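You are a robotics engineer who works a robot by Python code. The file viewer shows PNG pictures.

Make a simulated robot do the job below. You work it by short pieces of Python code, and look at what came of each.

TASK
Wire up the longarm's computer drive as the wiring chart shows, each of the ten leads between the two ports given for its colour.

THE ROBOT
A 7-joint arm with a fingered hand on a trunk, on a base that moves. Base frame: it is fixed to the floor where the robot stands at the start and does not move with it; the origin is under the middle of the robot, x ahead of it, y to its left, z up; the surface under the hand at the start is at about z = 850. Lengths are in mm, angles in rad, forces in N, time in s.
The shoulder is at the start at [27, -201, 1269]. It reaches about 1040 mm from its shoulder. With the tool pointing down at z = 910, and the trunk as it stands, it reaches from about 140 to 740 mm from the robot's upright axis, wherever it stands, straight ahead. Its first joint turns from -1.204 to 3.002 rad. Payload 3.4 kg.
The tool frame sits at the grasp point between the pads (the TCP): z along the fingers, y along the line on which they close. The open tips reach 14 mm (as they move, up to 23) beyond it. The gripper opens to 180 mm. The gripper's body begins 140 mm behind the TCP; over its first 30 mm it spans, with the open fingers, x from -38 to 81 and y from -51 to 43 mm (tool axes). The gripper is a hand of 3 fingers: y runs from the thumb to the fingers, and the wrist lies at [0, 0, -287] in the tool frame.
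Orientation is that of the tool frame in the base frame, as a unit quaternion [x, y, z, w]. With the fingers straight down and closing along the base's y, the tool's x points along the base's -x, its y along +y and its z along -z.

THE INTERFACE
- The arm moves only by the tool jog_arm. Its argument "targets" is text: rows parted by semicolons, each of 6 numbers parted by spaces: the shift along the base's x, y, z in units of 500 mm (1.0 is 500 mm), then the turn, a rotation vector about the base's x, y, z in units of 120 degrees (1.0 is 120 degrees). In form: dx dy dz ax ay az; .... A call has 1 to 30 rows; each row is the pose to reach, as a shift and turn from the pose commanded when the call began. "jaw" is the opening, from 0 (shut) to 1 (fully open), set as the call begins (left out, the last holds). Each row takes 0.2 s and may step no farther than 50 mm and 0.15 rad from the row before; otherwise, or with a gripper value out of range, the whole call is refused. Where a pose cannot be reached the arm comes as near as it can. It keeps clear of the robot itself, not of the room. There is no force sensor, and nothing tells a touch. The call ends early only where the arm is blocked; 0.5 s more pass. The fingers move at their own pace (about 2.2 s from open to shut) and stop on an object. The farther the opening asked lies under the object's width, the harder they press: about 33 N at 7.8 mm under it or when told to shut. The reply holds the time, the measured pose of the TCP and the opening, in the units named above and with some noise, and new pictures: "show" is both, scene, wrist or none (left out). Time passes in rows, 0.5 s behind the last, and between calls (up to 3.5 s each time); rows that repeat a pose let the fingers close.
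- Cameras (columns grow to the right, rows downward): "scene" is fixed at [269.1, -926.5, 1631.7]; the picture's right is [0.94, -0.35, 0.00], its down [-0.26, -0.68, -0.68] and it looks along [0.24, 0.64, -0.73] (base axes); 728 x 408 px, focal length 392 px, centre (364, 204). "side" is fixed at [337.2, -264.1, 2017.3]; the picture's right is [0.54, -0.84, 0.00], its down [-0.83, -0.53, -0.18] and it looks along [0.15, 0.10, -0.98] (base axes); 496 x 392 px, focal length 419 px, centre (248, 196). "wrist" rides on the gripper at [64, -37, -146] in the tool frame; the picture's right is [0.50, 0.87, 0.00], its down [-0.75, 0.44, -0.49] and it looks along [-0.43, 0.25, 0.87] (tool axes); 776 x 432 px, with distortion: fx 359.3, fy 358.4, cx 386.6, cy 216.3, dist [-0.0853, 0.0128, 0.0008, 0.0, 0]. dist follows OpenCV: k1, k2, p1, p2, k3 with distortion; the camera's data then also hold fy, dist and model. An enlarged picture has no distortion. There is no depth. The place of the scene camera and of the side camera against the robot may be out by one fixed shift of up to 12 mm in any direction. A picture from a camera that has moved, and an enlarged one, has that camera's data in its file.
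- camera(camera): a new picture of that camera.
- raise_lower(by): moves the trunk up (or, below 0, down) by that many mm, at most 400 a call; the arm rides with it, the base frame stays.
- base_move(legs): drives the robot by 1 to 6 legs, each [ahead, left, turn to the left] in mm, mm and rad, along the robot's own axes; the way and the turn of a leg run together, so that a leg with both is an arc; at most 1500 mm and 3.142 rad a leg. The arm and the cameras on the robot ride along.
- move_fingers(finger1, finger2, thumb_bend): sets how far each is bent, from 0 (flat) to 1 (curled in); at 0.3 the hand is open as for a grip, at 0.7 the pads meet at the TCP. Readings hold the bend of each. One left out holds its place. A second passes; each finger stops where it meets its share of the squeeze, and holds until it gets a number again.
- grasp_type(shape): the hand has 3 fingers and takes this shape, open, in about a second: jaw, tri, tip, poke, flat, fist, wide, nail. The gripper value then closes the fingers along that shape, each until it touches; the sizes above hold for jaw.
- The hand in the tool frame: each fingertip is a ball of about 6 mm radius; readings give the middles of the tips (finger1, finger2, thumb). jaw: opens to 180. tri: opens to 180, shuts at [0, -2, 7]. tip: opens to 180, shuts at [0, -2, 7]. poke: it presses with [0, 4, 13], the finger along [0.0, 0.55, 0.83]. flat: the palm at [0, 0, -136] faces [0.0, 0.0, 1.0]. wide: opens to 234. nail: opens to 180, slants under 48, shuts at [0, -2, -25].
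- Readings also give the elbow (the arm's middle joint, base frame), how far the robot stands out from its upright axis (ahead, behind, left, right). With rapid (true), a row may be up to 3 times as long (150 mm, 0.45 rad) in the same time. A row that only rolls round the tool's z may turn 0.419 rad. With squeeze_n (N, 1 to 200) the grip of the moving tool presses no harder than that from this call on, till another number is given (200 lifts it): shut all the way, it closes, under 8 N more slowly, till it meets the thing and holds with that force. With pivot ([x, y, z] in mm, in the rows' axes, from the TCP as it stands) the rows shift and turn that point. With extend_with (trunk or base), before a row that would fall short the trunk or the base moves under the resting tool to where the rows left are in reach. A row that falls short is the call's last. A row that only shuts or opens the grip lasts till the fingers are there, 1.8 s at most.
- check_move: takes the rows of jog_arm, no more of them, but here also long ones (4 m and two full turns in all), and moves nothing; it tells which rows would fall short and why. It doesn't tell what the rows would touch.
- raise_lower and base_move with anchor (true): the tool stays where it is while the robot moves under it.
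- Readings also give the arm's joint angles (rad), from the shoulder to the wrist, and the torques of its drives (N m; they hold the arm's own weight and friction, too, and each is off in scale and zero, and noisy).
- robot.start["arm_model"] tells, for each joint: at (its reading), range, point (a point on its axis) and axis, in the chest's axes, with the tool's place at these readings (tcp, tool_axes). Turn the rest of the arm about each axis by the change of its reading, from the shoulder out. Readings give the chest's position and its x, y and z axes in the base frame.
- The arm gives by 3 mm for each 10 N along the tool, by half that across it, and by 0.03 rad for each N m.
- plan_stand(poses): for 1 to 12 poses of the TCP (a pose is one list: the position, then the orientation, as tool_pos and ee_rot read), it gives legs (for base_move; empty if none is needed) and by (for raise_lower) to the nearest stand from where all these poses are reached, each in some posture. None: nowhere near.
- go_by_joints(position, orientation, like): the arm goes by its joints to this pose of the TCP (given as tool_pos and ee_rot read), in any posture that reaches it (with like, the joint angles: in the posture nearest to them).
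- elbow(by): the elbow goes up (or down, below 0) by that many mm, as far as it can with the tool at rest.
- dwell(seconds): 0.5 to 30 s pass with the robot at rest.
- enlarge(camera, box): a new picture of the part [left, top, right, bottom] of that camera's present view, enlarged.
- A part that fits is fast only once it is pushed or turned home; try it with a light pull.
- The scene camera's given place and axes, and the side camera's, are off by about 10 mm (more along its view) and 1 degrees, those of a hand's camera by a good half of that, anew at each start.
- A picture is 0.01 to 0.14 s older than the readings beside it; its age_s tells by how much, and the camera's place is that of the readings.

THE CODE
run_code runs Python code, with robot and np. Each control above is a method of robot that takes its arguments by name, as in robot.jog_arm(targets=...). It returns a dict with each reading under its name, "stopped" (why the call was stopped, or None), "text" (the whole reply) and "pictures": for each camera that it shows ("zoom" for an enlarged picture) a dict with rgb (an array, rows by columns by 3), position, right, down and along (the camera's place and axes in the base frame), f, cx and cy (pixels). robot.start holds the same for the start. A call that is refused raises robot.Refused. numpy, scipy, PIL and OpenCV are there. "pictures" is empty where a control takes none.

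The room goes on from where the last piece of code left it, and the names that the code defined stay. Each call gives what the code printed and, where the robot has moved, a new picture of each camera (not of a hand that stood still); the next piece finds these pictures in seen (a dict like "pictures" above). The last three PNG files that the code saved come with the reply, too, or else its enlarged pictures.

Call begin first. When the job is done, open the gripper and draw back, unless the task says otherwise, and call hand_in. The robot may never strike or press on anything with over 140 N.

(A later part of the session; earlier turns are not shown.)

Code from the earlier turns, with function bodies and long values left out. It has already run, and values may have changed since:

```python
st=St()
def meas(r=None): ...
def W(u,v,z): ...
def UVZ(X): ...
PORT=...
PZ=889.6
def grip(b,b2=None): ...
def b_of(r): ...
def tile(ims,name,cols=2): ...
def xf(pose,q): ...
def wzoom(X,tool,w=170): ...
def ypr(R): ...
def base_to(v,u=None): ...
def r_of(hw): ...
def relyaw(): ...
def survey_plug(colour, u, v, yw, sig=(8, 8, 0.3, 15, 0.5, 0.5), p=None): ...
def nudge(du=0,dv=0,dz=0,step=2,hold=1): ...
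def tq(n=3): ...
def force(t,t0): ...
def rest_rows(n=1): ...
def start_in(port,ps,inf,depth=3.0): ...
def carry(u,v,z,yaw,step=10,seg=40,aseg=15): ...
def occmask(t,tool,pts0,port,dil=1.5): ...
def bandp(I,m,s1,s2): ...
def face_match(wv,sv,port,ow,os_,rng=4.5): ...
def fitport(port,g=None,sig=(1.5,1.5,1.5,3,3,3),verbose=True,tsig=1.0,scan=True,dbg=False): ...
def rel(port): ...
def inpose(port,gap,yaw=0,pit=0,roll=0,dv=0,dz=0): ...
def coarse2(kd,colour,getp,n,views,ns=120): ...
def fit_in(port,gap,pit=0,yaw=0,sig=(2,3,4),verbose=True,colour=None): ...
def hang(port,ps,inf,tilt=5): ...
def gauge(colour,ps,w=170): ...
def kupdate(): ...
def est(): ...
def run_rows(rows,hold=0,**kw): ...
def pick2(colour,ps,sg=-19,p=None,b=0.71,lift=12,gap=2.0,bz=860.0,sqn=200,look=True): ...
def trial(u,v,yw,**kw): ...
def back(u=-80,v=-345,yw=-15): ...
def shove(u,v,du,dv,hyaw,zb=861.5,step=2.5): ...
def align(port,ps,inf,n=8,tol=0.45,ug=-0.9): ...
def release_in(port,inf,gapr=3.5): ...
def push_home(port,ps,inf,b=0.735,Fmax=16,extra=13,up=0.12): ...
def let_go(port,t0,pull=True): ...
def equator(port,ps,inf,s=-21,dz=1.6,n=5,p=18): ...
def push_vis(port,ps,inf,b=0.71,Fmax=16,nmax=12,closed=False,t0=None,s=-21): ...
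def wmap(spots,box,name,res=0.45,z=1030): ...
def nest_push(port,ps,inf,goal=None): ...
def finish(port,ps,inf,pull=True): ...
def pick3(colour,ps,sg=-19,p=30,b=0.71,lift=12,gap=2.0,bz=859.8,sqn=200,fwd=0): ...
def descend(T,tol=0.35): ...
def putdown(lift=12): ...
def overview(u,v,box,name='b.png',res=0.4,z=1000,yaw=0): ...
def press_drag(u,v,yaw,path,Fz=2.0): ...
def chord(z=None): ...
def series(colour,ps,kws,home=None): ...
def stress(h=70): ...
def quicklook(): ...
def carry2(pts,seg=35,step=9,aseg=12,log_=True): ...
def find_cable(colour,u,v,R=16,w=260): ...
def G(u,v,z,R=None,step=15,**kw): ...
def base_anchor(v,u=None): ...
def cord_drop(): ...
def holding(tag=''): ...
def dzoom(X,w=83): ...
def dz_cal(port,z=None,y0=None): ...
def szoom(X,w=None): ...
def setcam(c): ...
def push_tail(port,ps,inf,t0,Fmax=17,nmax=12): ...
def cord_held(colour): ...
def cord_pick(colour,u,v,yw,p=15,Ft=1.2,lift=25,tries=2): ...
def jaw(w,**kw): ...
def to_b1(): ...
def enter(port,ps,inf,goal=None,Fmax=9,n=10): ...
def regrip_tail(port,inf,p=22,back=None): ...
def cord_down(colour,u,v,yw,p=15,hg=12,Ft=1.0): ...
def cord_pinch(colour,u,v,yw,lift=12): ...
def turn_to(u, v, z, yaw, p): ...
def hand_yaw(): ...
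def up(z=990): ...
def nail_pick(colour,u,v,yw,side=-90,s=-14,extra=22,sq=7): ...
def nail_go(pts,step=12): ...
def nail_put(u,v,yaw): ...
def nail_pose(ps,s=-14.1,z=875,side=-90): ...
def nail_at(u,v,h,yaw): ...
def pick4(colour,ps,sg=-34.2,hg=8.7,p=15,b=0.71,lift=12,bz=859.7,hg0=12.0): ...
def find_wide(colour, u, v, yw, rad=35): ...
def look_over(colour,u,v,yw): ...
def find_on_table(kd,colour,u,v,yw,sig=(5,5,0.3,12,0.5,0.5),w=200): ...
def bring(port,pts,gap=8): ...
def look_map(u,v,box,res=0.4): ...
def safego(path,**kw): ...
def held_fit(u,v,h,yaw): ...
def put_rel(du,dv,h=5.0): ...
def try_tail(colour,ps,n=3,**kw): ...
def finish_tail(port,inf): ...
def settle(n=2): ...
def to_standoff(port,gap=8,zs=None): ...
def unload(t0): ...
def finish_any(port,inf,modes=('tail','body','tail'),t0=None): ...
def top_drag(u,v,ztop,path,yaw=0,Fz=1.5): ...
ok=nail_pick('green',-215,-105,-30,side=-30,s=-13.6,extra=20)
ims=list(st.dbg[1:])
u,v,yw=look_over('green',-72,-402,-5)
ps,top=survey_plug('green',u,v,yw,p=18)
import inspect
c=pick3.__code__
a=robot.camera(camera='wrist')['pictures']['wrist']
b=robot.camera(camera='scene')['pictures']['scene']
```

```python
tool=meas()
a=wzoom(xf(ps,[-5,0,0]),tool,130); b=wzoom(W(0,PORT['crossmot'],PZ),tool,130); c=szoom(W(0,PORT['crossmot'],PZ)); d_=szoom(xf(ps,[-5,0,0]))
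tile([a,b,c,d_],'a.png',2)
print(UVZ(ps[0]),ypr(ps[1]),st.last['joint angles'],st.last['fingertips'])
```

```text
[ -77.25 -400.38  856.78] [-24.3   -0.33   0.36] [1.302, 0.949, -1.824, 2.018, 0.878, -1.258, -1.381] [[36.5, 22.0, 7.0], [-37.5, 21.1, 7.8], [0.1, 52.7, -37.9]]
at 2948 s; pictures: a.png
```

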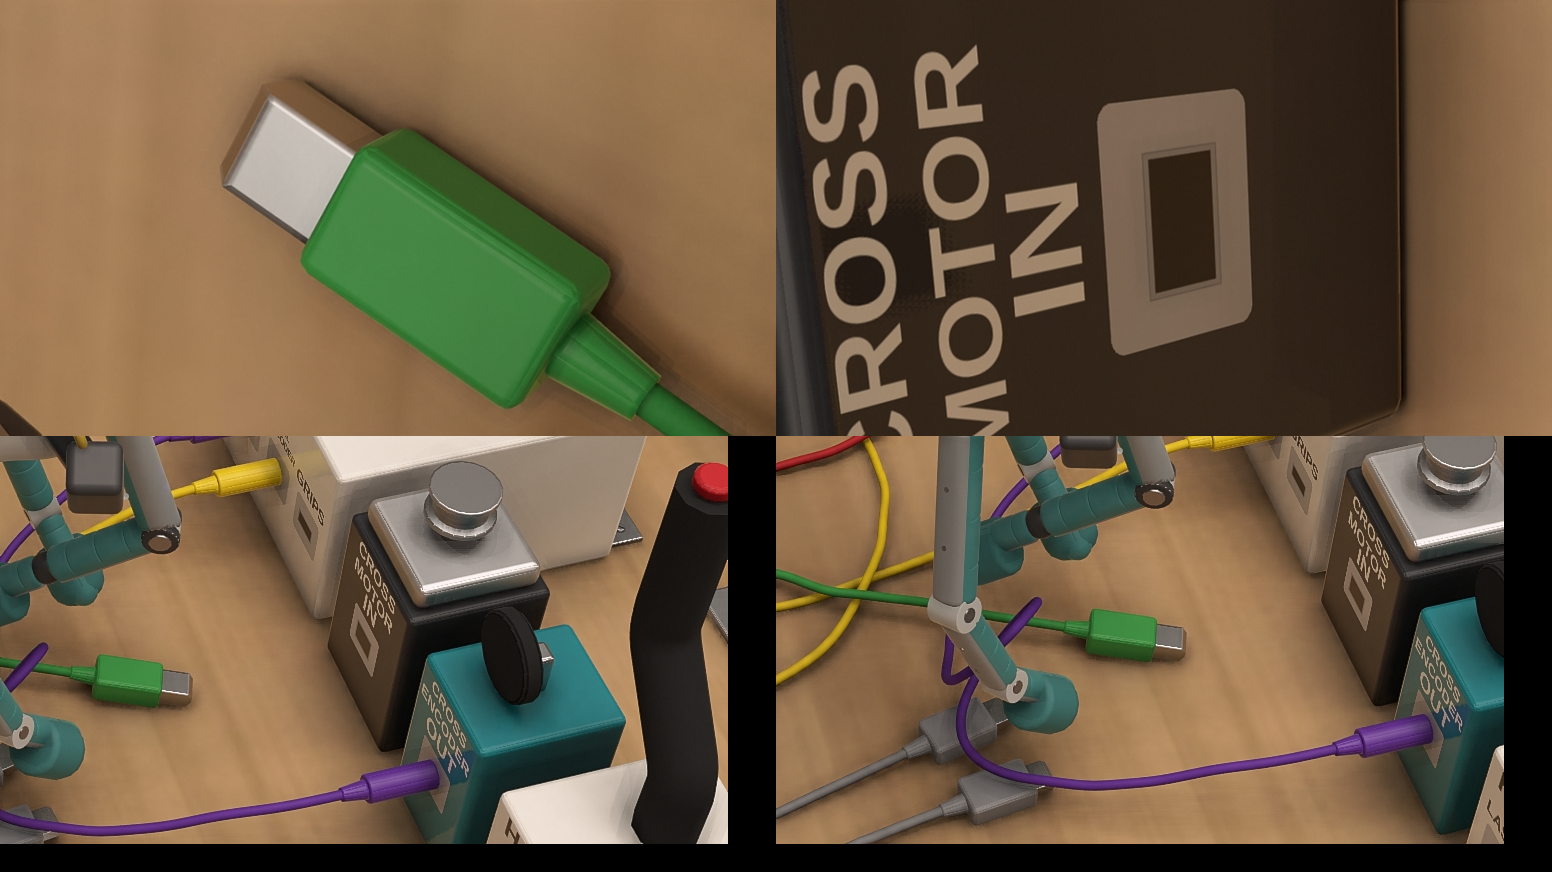

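```python
ps,ims=pick3('green',ps,sg=-16,p=18,b=0.71,bz=860.0)
tile(st.dbg+ims,'a.png',2)
print(st.last['fingertips'],st.H[0],relyaw())
```

```text
green at [ -80.5 -399.7  856.3] yaw -25.8 inl 0.75 score 511
err [ 0.2 -0.6  0. ] rise 0.0 closed [[12.0, 2.2, 9.3], [-11.5, 0.6, 8.5]] lifted [[12.0, 2.2, 9.3], [-11.5, 0.6, 8.5]]
plug [ -75.4 -404.1  868.8] ypr [-25.2  -6.2   1.8] inl 0.74 balls [-15.5 -11.9   0.5] [-14.3  11.6   1.3]
frac 0.93 relyaw 0.2
[[12.0, 2.2, 9.3], [-11.5, 0.6, 8.5], [0.1, 52.7, -37.9]] [  0.03 -11.89  15.72] 0.2491165563207451
at 2959 s; pictures: scene, wrist, side, a.png
```

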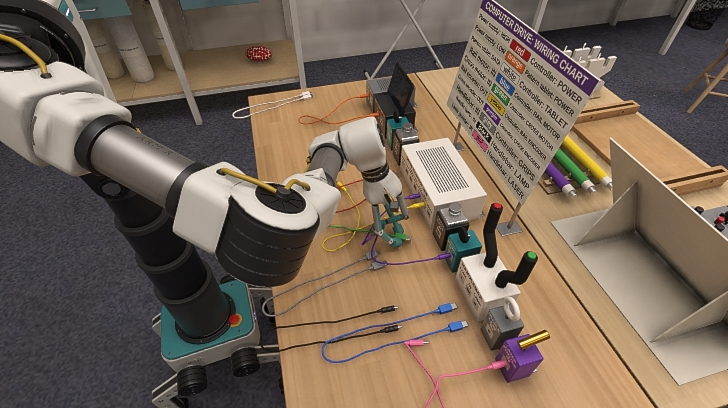

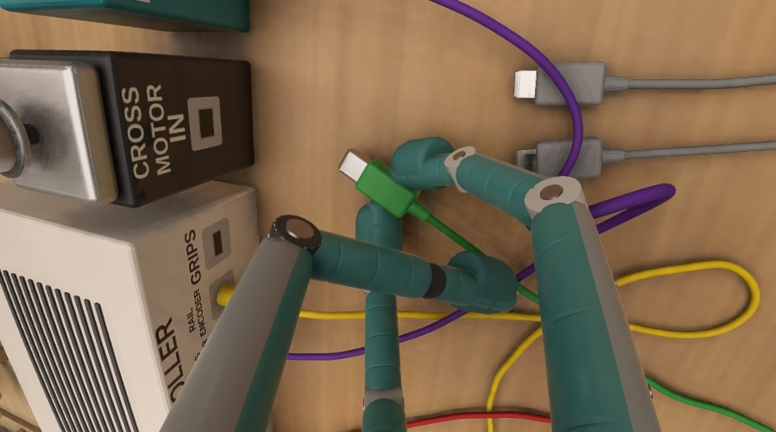

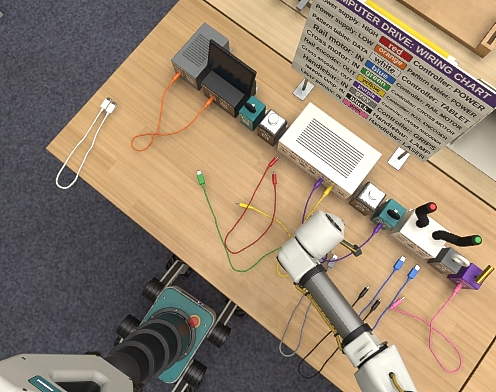

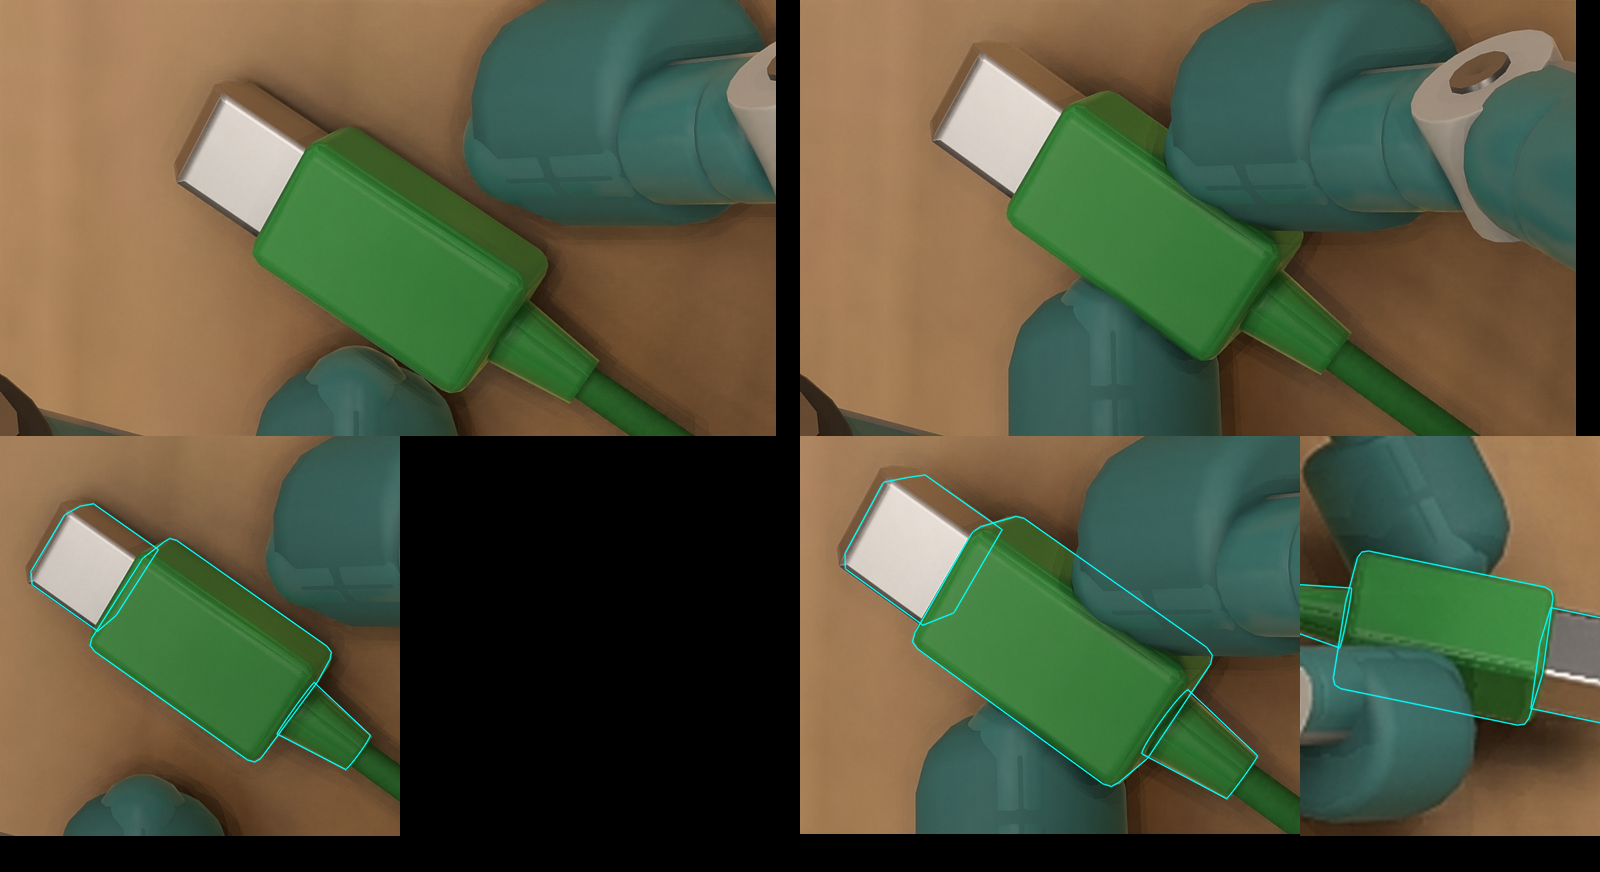

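```python
ps,inf,ims=bring('crossmot',[(-70,-412,887,-15)])
tile(ims,'a.png',1)
```

```text
relyaw [-0.4, -0.9]
plug [ -48.1 -434.1  884.7] ypr [-0.6 -3.6  0.7] inl 0.68 balls [-15.6 -12.6   2. ] [-14.8  11.    3.1]
tip [-7.2  0.9  0.8] root [-19.    0.8   0.9] ypr [ 0.5 -0.3  0.3] inl 0.72 ncc 0.85 dt [-0.  -1.8 -0.2] [0.1 0.3] balls [-15.7 -12.4   1.7] [-15.   11.1   3. ]
tip [-4.9 -1.5  1.5] root [-16.7  -1.6   1.5] ypr [ 0.4  0.3 -0.8] inl 0.69 ncc 0.80 dt [ 1.3 -1.8  0. ] [0.1 0.3] balls [-15.7 -12.5   1.5] [-15.   11.    3.2]
tip [-3.   1.3 -0.6] root [-14.8   1.3  -0.6] ypr [-0.   0.  -1.3] inl 0.72 ncc 0.85 dt [ 0.  -0.2  0.4] [0.1 0.3] balls [-15.6 -12.5   1.1] [-15.   11.    3.1]
tip [-2.6  0.5 -1. ] root [-14.4   0.5  -1. ] ypr [-0.1 -0.  -1.8] inl 0.73 ncc 0.83 dt [ 0.4 -0.4  0.7] [0.1 0.3] balls [-15.5 -12.4   0.7] [-15.   11.1   2.9]
tip [-1.7 -0.8  0.5] root [-13.6  -0.9   0.5] ypr [ 0.3 -0.  -0.9] inl 0.72 ncc 0.80 dt [ 0.5 -1.  -0.6] [0.1 0.2] balls [-15.4 -12.4   1.1] [-14.8  11.1   2.9]
tip [-1.3 -0.7  0.7] root [-13.2  -0.8   0.7] ypr [ 0.4 -0.2 -0. ] inl 0.73 ncc 0.80 dt [ 0.4 -1.  -0.4] [0.1 0.2] balls [-15.5 -12.3   1.3] [-14.8  11.2   2.7]
tip [-0.8 -0.3  0. ] root [-12.6  -0.4   0.1] ypr [ 0.4 -0.4 -0.3] inl 0.73 ncc 0.80 dt [ 1.  -0.5  0.1] [0.1 0.2] balls [-15.6 -12.3   1.2] [-14.8  11.2   2.7]
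at 2969 s; pictures: scene, wrist, side, a.png
```

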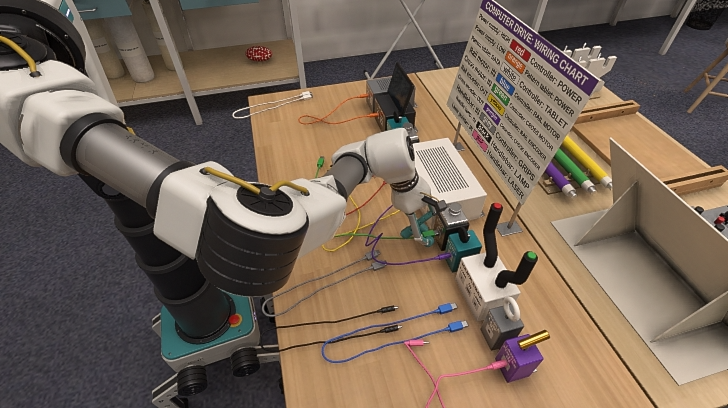

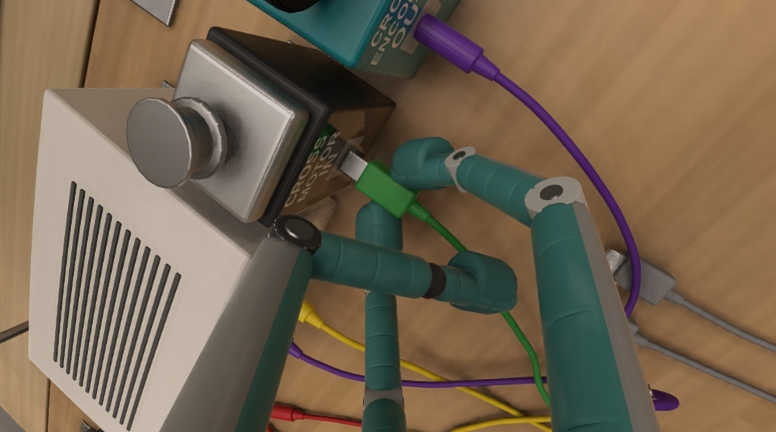

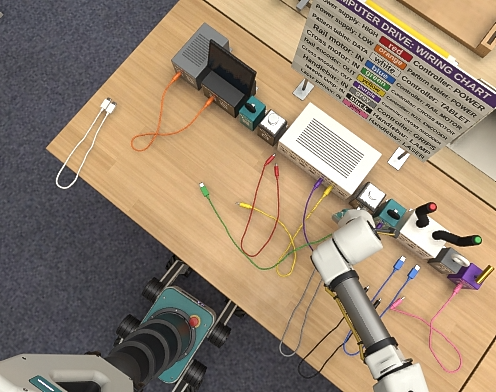

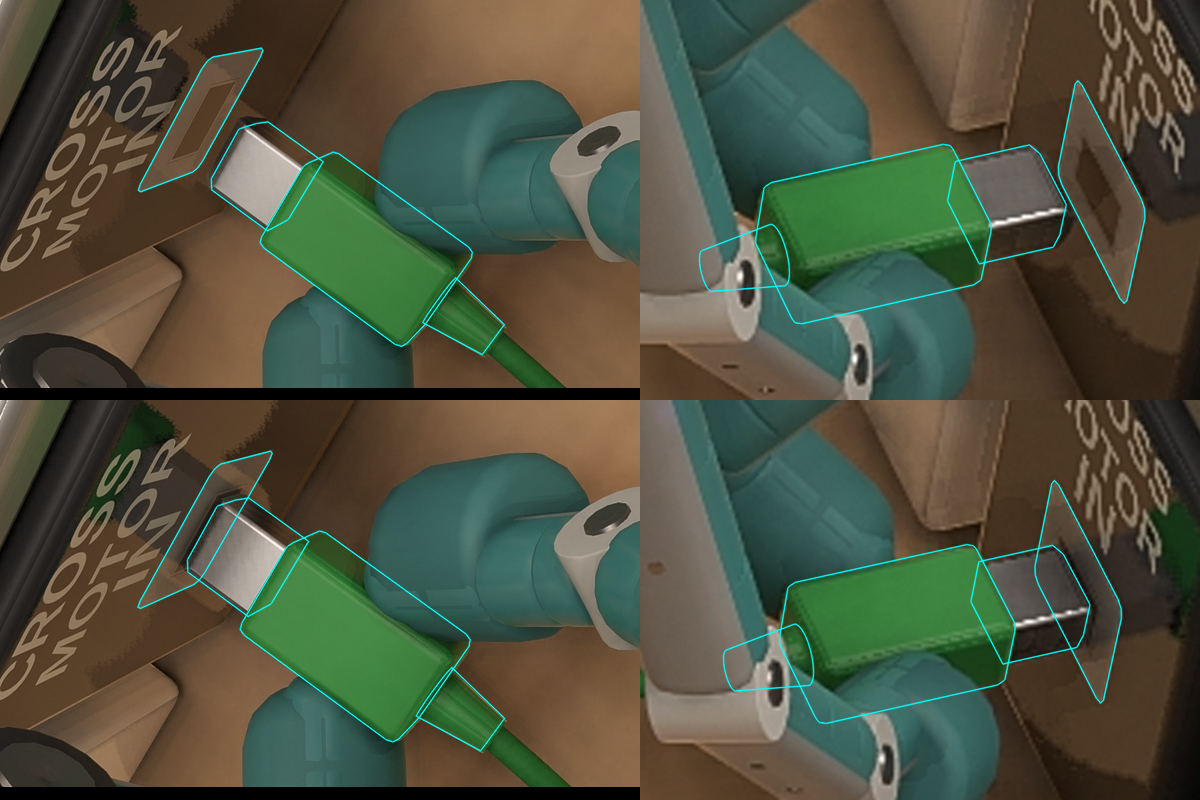

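```python
ps,inf,ims,t0=enter('crossmot',ps,inf,goal=7,Fmax=9)
tile(ims[-2:],'a.png',1)
```

```text
tip [ 0.1  0.8 -0.5] root [-11.7   0.7  -0.4] ypr [ 0.7 -0.4 -0.1] inl 0.73 ncc 0.80 dt [ 1.1 -0.   0.4] [0.1 0.3] balls [-15.5 -12.3   1.2] [-14.6  11.2   2.7]
     F [ 0.8  0.1 -0.4] [[12.0, 2.2, 9.3], [-11.5, 0.6, 8.5]]
tip [ 1.1  0.1 -0.3] root [-10.7   0.2  -0.2] ypr [-0.5 -0.6  0.3] inl 0.75 ncc 0.76 dt [1.  0.5 0.8] [0.1 0.2] balls [-15.3 -12.6   1.8] [-15.1  11.5   1.5]
     F [ 4.1  0.3 -2.1] [[12.2, 3.1, 8.7], [-11.9, 2.1, 9.3]]
Traceback (most recent call last):
  File "code239", line 1, in <module>
    ps,inf,ims,t0=enter('crossmot',ps,inf,goal=7,Fmax=9)
                  ~~~~~^^^^^^^^^^^^^^^^^^^^^^^^^^^^^^^^^
  File "code193", line 8, in enter
    if F[0]>2.5 and inf['tip'][0]<1.2: tile(ims[-2:],'a.png',1); raise Stop('not entering')
                                                                 ^^^^^^^^^^^^^^^^^^^^^^^^^^
Stop: not entering
at 2973 s; pictures: scene, wrist, side, a.png
```

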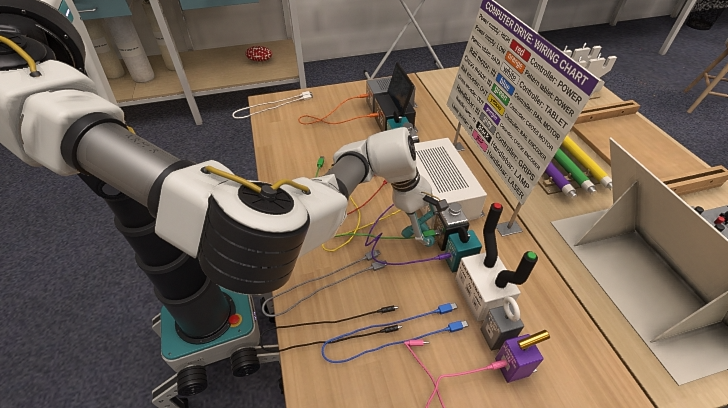

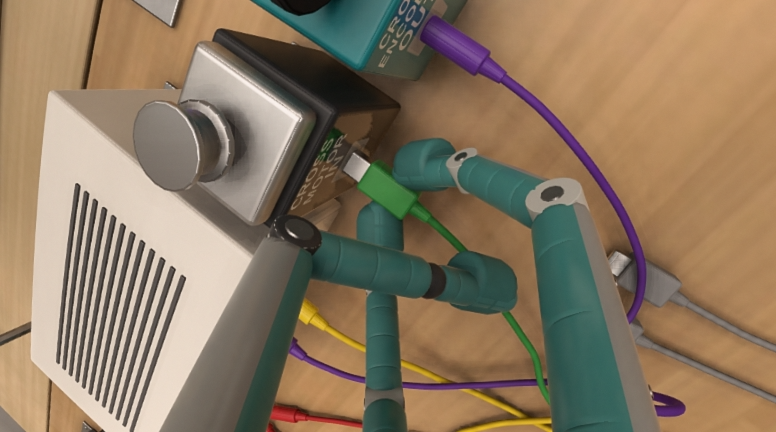

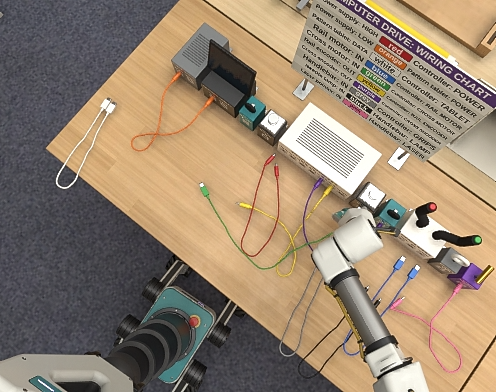

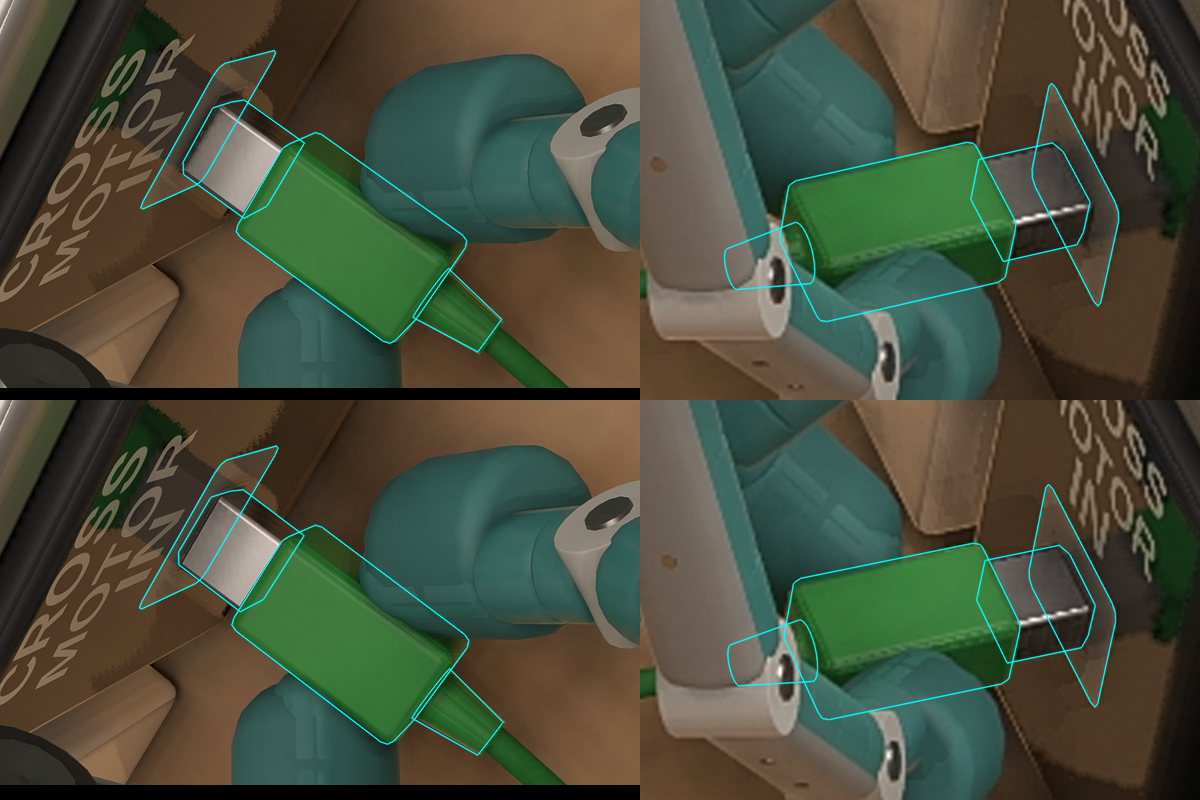

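```python
t0=st.t0=None
import builtins
def step_in(port,t0,n=3,du=1.5,Fmax=12,dv=0,dz=0):
    ims=[]
    for k in range(n):
        nudge(du,dv,dz,step=1); F=force(tq(2),t0)
        ps,inf,im=fitport(port,sig=(1.5,.7,.7,2,2,2)); print('     F',F.round(1),st.last['fingertips'][:2]); ims.append(im)
        if F[0]>Fmax: break
    return ps,inf,ims
# the reference torque was lost with the exception: take the present one (about 4 N already on)
t1=tq(3)
ps,inf,ims=step_in('crossmot',t1,n=3,Fmax=6)
tile(ims[-2:],'a.png',1)
```

```text
tip [ 1.4 -0.1  0.1] root [-10.4  -0.2   0.3] ypr [ 0.5 -0.7  0.8] inl 0.70 ncc 0.75 dt [ 1.1 -0.9  0. ] [0.1 0.2] balls [-15.2 -12.5   1.8] [-14.6  11.6   1.3]
     F [-0.6 -0.9  1.1] [[12.2, 3.1, 8.7], [-11.9, 2.1, 9.3]]
tip [ 1.5 -0.2 -0.3] root [-10.3  -0.3  -0.1] ypr [ 0.6 -0.7  0.9] inl 0.74 ncc 0.75 dt [0.2 0.2 0.2] [0.1 0.2] balls [-14.9 -12.5   1.9] [-14.5  11.9   0.9]
     F [0.4 0.2 0.4] [[12.2, 3.1, 8.7], [-12.2, 2.6, 9.6]]
tip [ 2.5  0.5 -1.4] root [-9.3  0.3 -1.1] ypr [ 0.8 -1.5  0.8] inl 0.75 ncc 0.73 dt [-0.3 -0.2 -0. ] [0.1 0.2] balls [-15.1 -11.5   1.1] [-13.6  11.9   1. ]
     F [ 2.6 -0.  -0.4] [[11.2, 4.3, 9.1], [-12.2, 2.6, 9.6]]
at 2977 s; pictures: scene, wrist, side, a.png
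```

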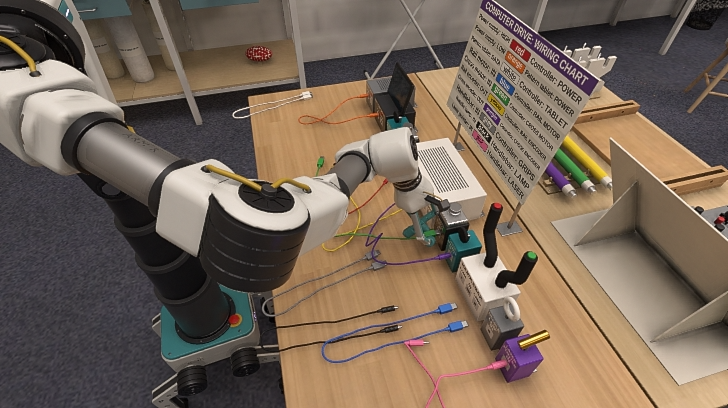

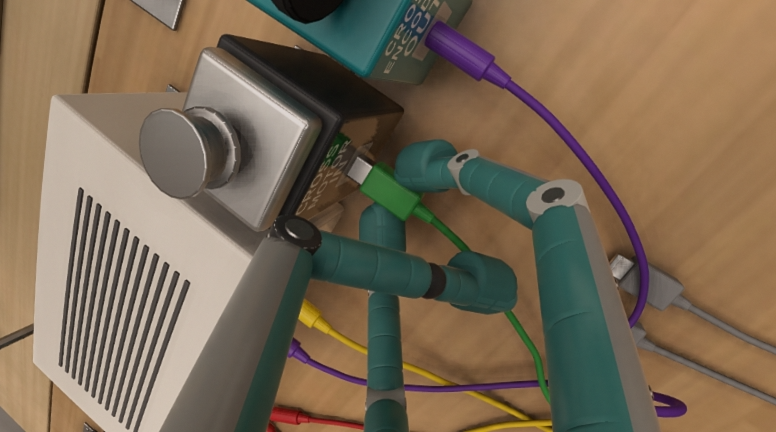

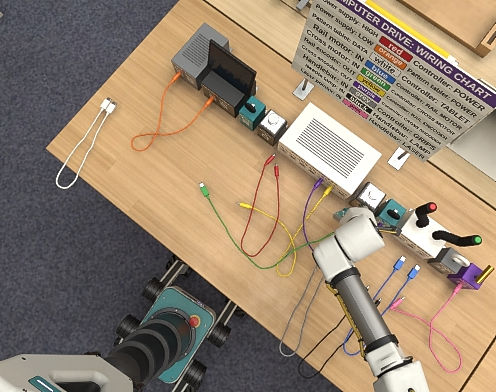

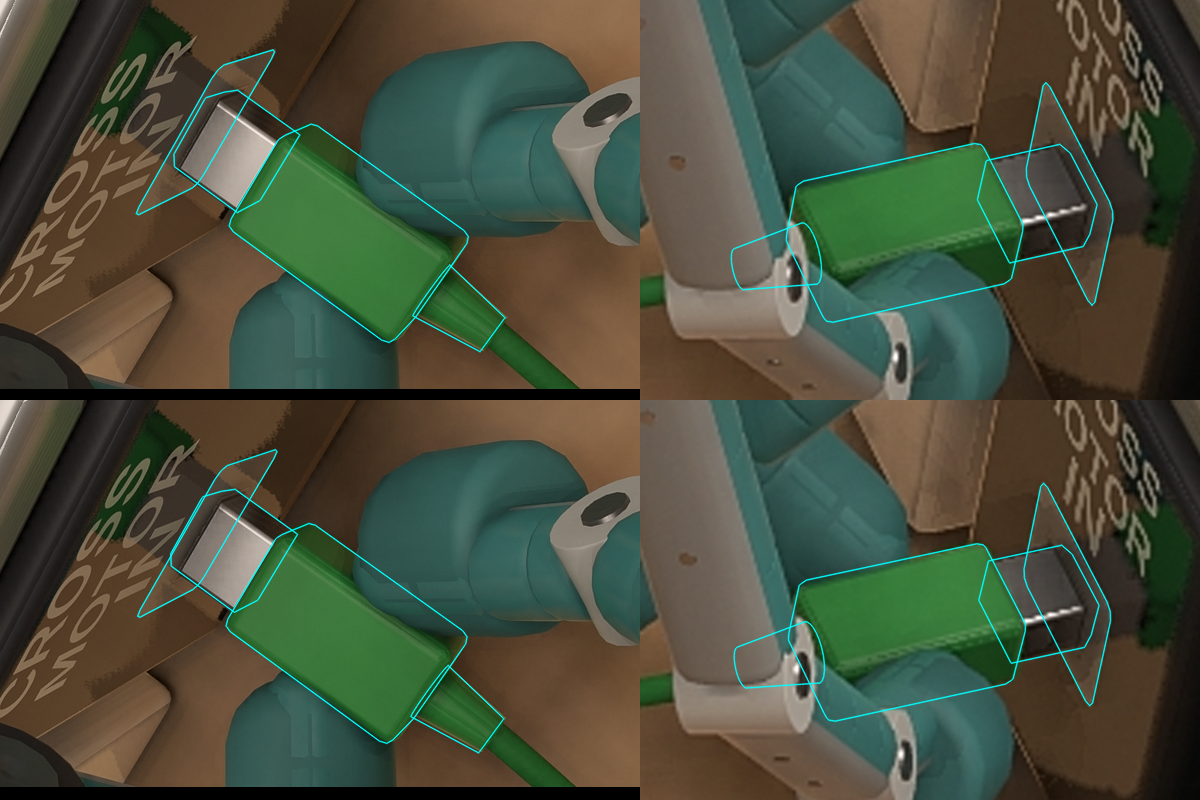

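```python
def push_box(port,gap,pit,y,t0,F0=0,Fmax=16,n=14,du=1.6,smax=4):
    ims=[]; s0=None; g0=gap; stall=0
    for k in range(n):
        L=gap+16; nudge(du,np.clip(L*np.radians(y)*0.6,-.8,.8),np.clip(L*np.radians(pit)*0.5,-.6,.6)-0.05,step=1); F=force(tq(2),t0)+[F0,0,0]; f=st.last['fingertips'][:2]
        ps,inf,im=fit_in(port,max(gap-0.8,0.2),pit,y,sig=(1.5,2,3)); ims.append(im); print('     F',F.round(1),f)
        gap,pit,y=inf['gap'],inf['pit'],inf['yaw']; sb=np.mean([q[0] for q in inf['balls']]); s0=s0 or sb
        st.inf=inf
        if F[0]>Fmax or abs(pit)>7 or abs(y)>6 or sb>s0+smax: break
        if gap<0.45 and F[0]>9: break
    return ps,inf,ims
ps,inf,ims=push_box('crossmot',9.3,-1,0.5,t1,F0=4,n=8)
tile(ims[-2:],'a.png',1)
```

```text
gap 7.5 depth 4.3 yaw -1.0 pit -1.3 roll 0.1 off [-0. -0.] inl 0.76 ncc 0.70 score 776 dt [ 0.4 -0.7  0.4] balls [-14.9 -11.5   1.1] [-14.3  11.1   2.1]
     F [4.9 0.4 0.2] [[11.2, 4.3, 9.1], [-11.4, 2.6, 8.8]]
gap 7.4 depth 4.5 yaw -1.1 pit -0.1 roll 0.1 off [-0.1 -0.1] inl 0.75 ncc 0.67 score 771 dt [ 1.  -0.1  0.3] balls [-14.3 -11.3   0.4] [-15.4  11.3   0.6]
     F [ 7.   0.2 -1.1] [[11.2, 4.3, 9.1], [-11.5, 4.3, 8.9]]
gap 7.4 depth 4.5 yaw -2.0 pit 2.7 roll 0.3 off [-0.1  0.1] inl 0.71 ncc 0.67 score 746 dt [-0.1 -0.9  0.5] balls [-13.5 -11.7   1.4] [-14.4  10.6   1.8]
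     F [ 8.9 -0.3 -1.7] [[10.8, 4.8, 9.2], [-11.5, 4.3, 8.9]]
gap 7.1 depth 4.7 yaw -1.8 pit 4.4 roll 0.5 off [0.  0.1] inl 0.70 ncc 0.61 score 714 dt [ 1.  -0.7  0.8] balls [-13.8 -12.9   1.5] [-13.1  11.5   1.6]
     F [10.  -0.3 -1.8] [[11.8, 6.3, 9.0], [-12.5, 4.3, 9.4]]
gap 7.0 depth 4.9 yaw -1.6 pit 4.3 roll 0.4 off [0.  0.1] inl 0.68 ncc 0.60 score 700 dt [ 0.2  0.1 -0.1] balls [-13.9 -12.1   2.3] [-14.   11.6   3. ]
     F [10.2 -0.9 -0.7] [[10.7, 7.0, 9.2], [-13.0, 5.7, 8.8]]
gap 6.1 depth 5.7 yaw -0.4 pit 4.4 roll 0.5 off [-0.  0.] inl 0.70 ncc 0.49 score 653 dt [ 1.4 -0.4  0.7] balls [-13.1 -12.    1.9] [-13.8  12.2   1.7]
     F [11.5 -0.6 -1.4] [[10.7, 7.0, 9.2], [-13.5, 7.0, 9.3]]
gap 6.0 depth 5.8 yaw -0.0 pit 3.3 roll 0.3 off [-0.1  0.1] inl 0.53 ncc 0.43 score 605 dt [ 0.2 -1.   0.1] balls [-11.9 -12.    2.1] [-12.5  12.2   2. ]
     F [11.2 -0.7  0.1] [[10.7, 7.0, 9.2], [-13.5, 7.0, 9.3]]
gap 5.8 depth 6.1 yaw 0.6 pit 3.9 roll 0.2 off [-0.2  0. ] inl 0.54 ncc 0.42 score 554 dt [0.8 0.5 0.3] balls [-10.9 -12.1   2.3] [-11.4  11.3   1. ]
     F [11.8 -0.8 -0.6] [[10.7, 7.0, 9.2], [-12.7, 7.6, 10.4]]
at 2987 s; pictures: scene, wrist, side, a.png
```

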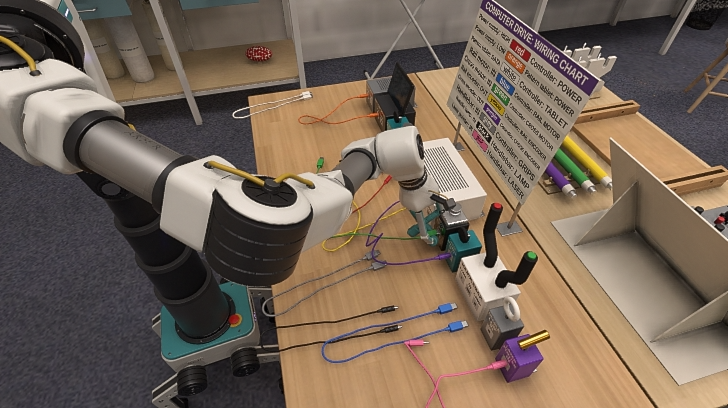

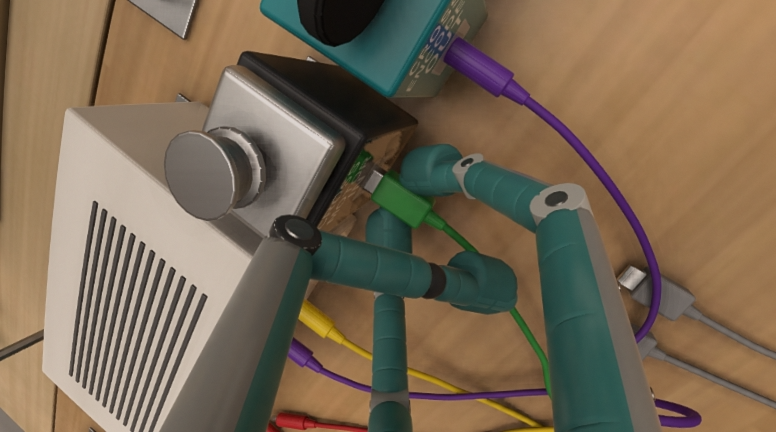

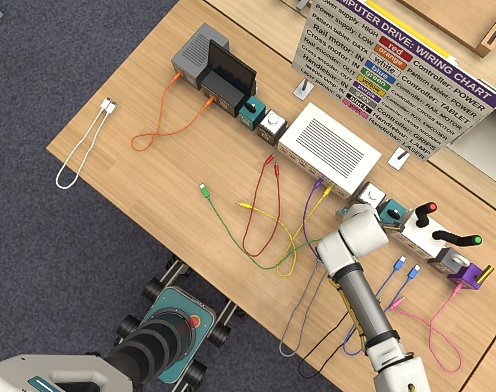

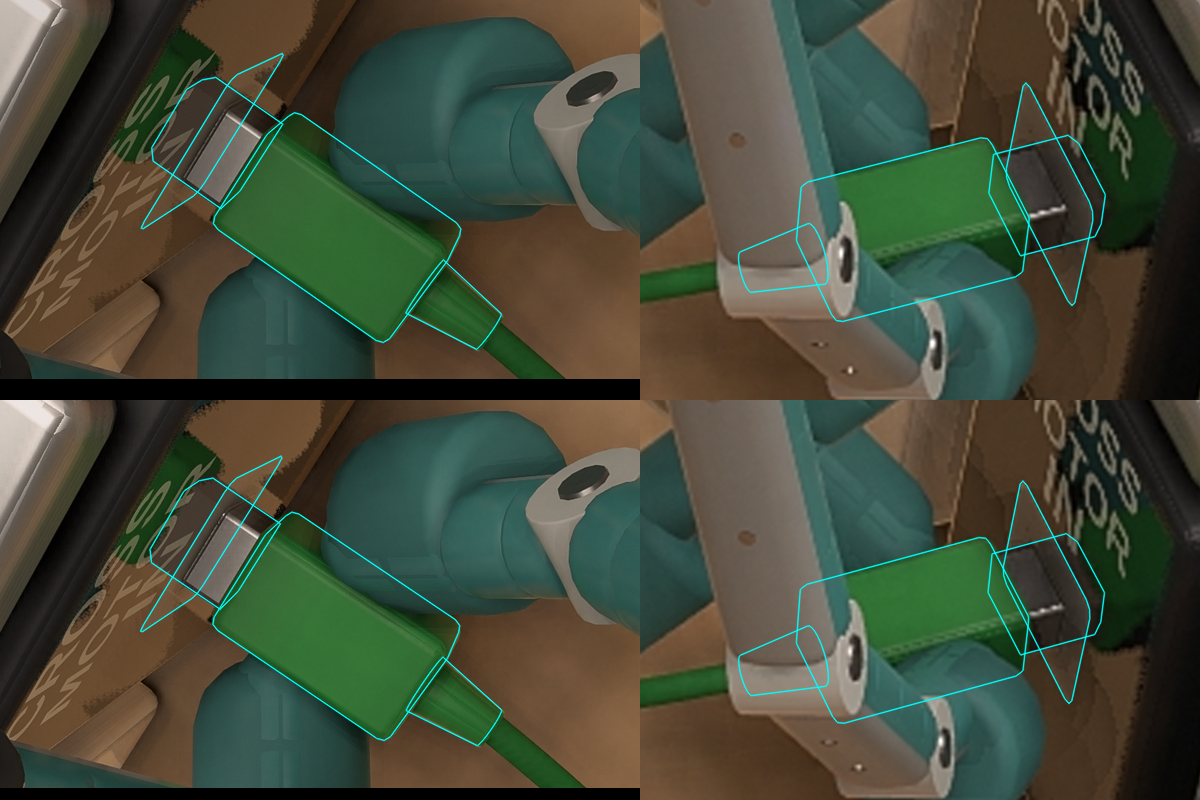

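```python
for k in range(7):
    F=force(tq(2),t1)+[4,0,0]; print(F.round(1))
    if F[0]<3: break
    nudge(-float(np.clip(F[0]*0.5,1.5,5)),0,0,step=2.5,hold=0)
ps,inf,im=fit_in('crossmot',5.8,2,0,sig=(1.5,2,3))
grip(0.68); grip(b_of(r_of(7.85)+3.5)); st.last=robot.dwell(seconds=0.5)
ps,inf,im2=fit_in('crossmot',inf['gap'],inf['pit'],0,sig=(1.5,2,3))
tile([im,im2],'a.png',1)
```

```text
[11.3 -0.5 -0.2]
[ 5.9 -0.6  1.7]
[ 3.1 -0.7  2.6]
[ 2.3 -1.2  2.4]
gap 5.7 depth 6.2 yaw 1.5 pit -1.0 roll 0.1 off [-0.2 -0. ] inl 0.58 ncc 0.62 score 679 dt [ 0.3 -0.9 -0.9] balls [-12.3 -12.4   2.3] [-12.   12.    1.7]
gap 6.0 depth 5.9 yaw 2.8 pit -0.1 roll 0.2 off [-0.1  0.1] inl 0.80 ncc 0.56 score 863 dt [0.8 0.4 1.6] balls [-17.6 -17.6   2.4] [-17.8  16.6   1.3]
at 2994 s; pictures: scene, wrist, side, a.png
```

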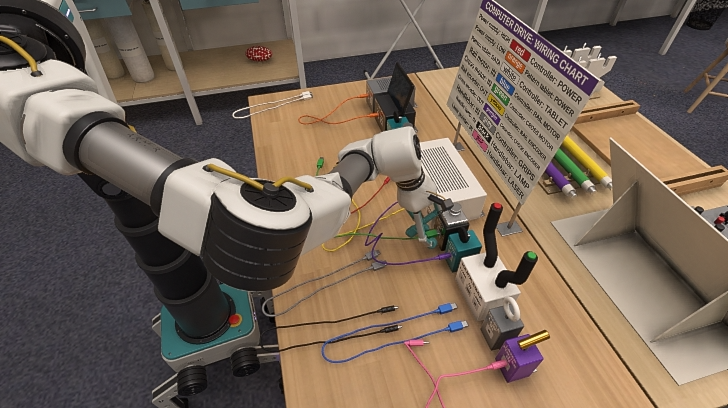

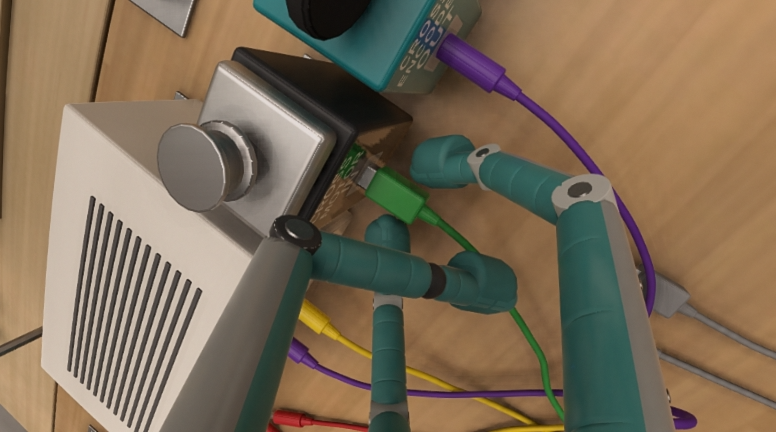

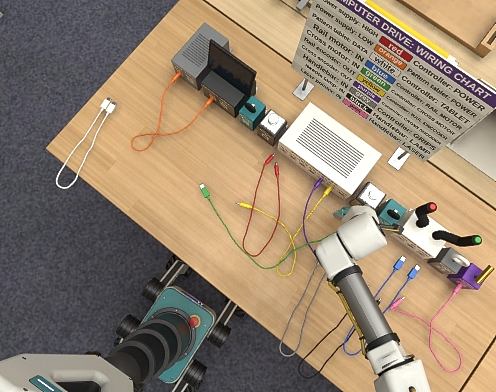

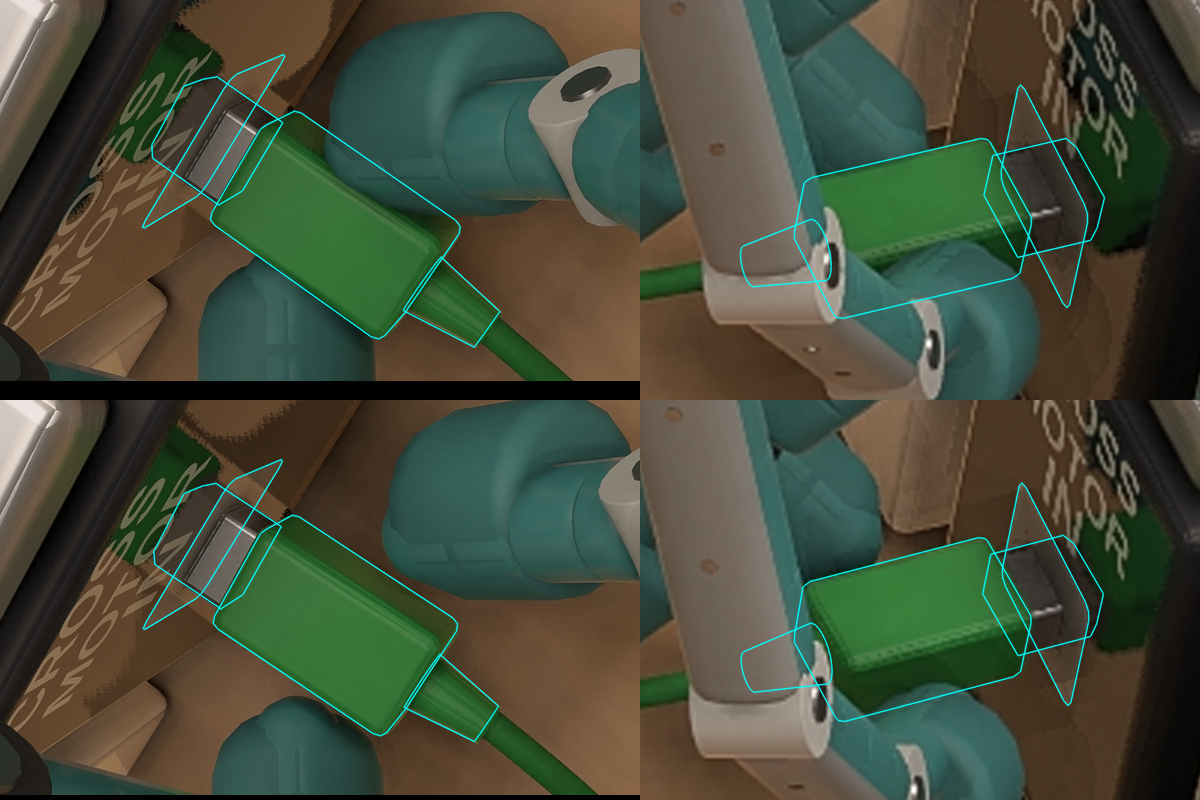

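```python
port='crossmot'
nudge(-15,0,0,step=5,hold=0)
ps,inf,im=fit_in(port,inf['gap'],inf['pit'],inf['yaw'],sig=(1.5,2,3))
ps,inf,im1=equator(port,ps,inf,s=-38,dz=0.3,p=20)
t0=tq(3); st.t0=t0; grip(0.71); print('  closed',st.last['fingertips'][:2],force(tq(2),t0).round(1))
ps,inf,im2=fit_in(port,inf['gap'],inf['pit'],inf['yaw'],sig=(1,3,3))
ps,inf,ims=push_tail(port,ps,inf,t0,Fmax=18)
tile([im2,ims[-1]],'a.png',1)
```

```text
gap 6.0 depth 5.8 yaw 3.1 pit -0.7 roll 0.6 off [-0.1  0.1] inl 0.86 ncc 0.85 score 1104 dt [0.6 0.5 0.9] balls [-35.3 -17.1   1.4] [-34.1  17.    2.6]
gap 6.0 depth 5.8 yaw 3.5 pit -1.3 roll 0.4 off [-0.1  0.2] inl 0.88 ncc 0.89 score 1100 dt [ 1.3 -1.3  0. ] balls [-40.8 -17.8  -0.9] [-40.5  16.3   0.4]
gap 6.0 depth 5.8 yaw 3.4 pit -1.4 roll 0.5 off [-0.2  0.1] inl 0.87 ncc 0.88 score 1103 dt [2.1 0.6 1.2] balls [-40.3 -16.7  -1.2] [-40.1  17.4   0.1]
  residual [ 0.  -0.7 -0.4]
  closed [[4.8, 0.9, 6.9], [-7.1, 0.9, 6.5]] [ 2.3  0.6 -0.4]
gap 6.0 depth 5.9 yaw 2.9 pit 2.8 roll 0.1 off [-0.2  0. ] inl 0.99 ncc 0.84 score 943 dt [ 1.1 -0.3 -0.4] balls [-34.6  -5.2   6.4] [-33.6   4.7   6.7]
gap 5.9 depth 5.9 yaw 1.5 pit 2.9 roll 0.4 off [-0.  0.] inl 0.99 ncc 0.85 score 936 dt [-0.7 -0.  -0.1] balls [-33.4  -6.7   6.4] [-33.5   4.8   5.4]
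     F [ 3.6  0.9 -1.7] [[6.5, 3.2, 6.5], [-5.0, 3.2, 7.6]]
gap 6.0 depth 5.9 yaw 1.6 pit 3.9 roll 0.4 off [-0.1  0. ] inl 0.99 ncc 0.84 score 924 dt [-0.3  0.3 -0.4] balls [-32.8  -6.1   6.9] [-32.9   4.1   6.7]
     F [ 4.7  0.4 -2.8] [[6.5, 3.2, 6.5], [-3.7, 3.0, 6.7]]
gap 5.3 depth 6.6 yaw -0.9 pit 0.5 roll 0.0 off [0.1 0.2] inl 1.00 ncc 0.83 score 932 dt [ 1.2 -0.   0.4] balls [-33.5  -5.3   7.1] [-32.4   4.4   5.4]
     F [10.3 -0.4 -0.2] [[4.5, 1.4, 4.6], [-5.1, 0.2, 6.8]]
gap 4.7 depth 7.1 yaw 0.9 pit 2.9 roll 0.4 off [-0.1 -0. ] inl 0.99 ncc 0.81 score 908 dt [1.7 0.  0.4] balls [-33.7  -5.2   5.5] [-32.8   4.4   5.3]
     F [ 9.3 -0.2 -1.6] [[5.3, 4.0, 6.9], [-4.3, 2.8, 7.5]]
gap 4.4 depth 7.5 yaw 1.1 pit 2.7 roll 0.4 off [-0.1 -0. ] inl 1.00 ncc 0.82 score 919 dt [ 1.7 -1.4  1.1] balls [-32.5  -5.8   7.5] [-32.7   5.1   6.7]
     F [13.   0.   0.2] [[5.0, 1.8, 5.5], [-5.9, 1.8, 6.3]]
gap 0.5 depth 11.4 yaw 0.3 pit -0.2 roll 0.1 off [0.1 0.2] inl 1.00 ncc 0.82 score 921 dt [ 2.3 -0.1  0.3] balls [-32.7  -6.4   6.8] [-32.5   4.9   6. ]
     F [11.1  1.1  1.1] [[5.8, 0.0, 5.9], [-5.5, -0.4, 6.9]]
gap 0.5 depth 11.3 yaw 0.0 pit 1.0 roll 0.1 off [0.1 0.1] inl 0.99 ncc 0.86 score 928 dt [ 1.8  0.3 -0. ] balls [-32.6  -5.5   5. ] [-32.5   5.9   6.1]
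     F [ 9.4  2.2 -2.5] [[5.3, 3.9, 6.7], [-6.1, 2.9, 5.9]]
gap 0.5 depth 11.4 yaw -0.0 pit 0.9 roll 0.3 off [0.1 0.1] inl 1.00 ncc 0.88 score 927 dt [ 1.5 -0.4 -1.2] balls [-32.7  -5.5   5.4] [-31.7   6.6   4.9]
     F [15.7  0.3 -1.1] [[6.2, 2.3, 5.7], [-5.8, 0.8, 6.7]]
gap 0.5 depth 11.4 yaw -0.2 pit 0.7 roll 0.2 off [0.1 0.1] inl 0.99 ncc 0.86 score 934 dt [ 0.5 -0.3 -0.1] balls [-33.   -5.8   6.3] [-32.6   5.3   5.9]
     F [17.6  2.3 -2.8] [[5.2, 3.7, 5.9], [-5.8, 2.8, 6.6]]
gap 0.5 depth 11.3 yaw 0.3 pit 0.9 roll -0.3 off [-0.   0.1] inl 0.99 ncc 0.84 score 927 dt [ 0.4 -0.7 -0.5] balls [-32.1  -5.8   5.7] [-31.9   5.1   6.3]
     F [19.6  1.1 -3.5] [[5.8, 8.6, 7.5], [-5.1, 7.7, 7.3]]
at 3015 s; pictures: scene, wrist, side, a.png
```

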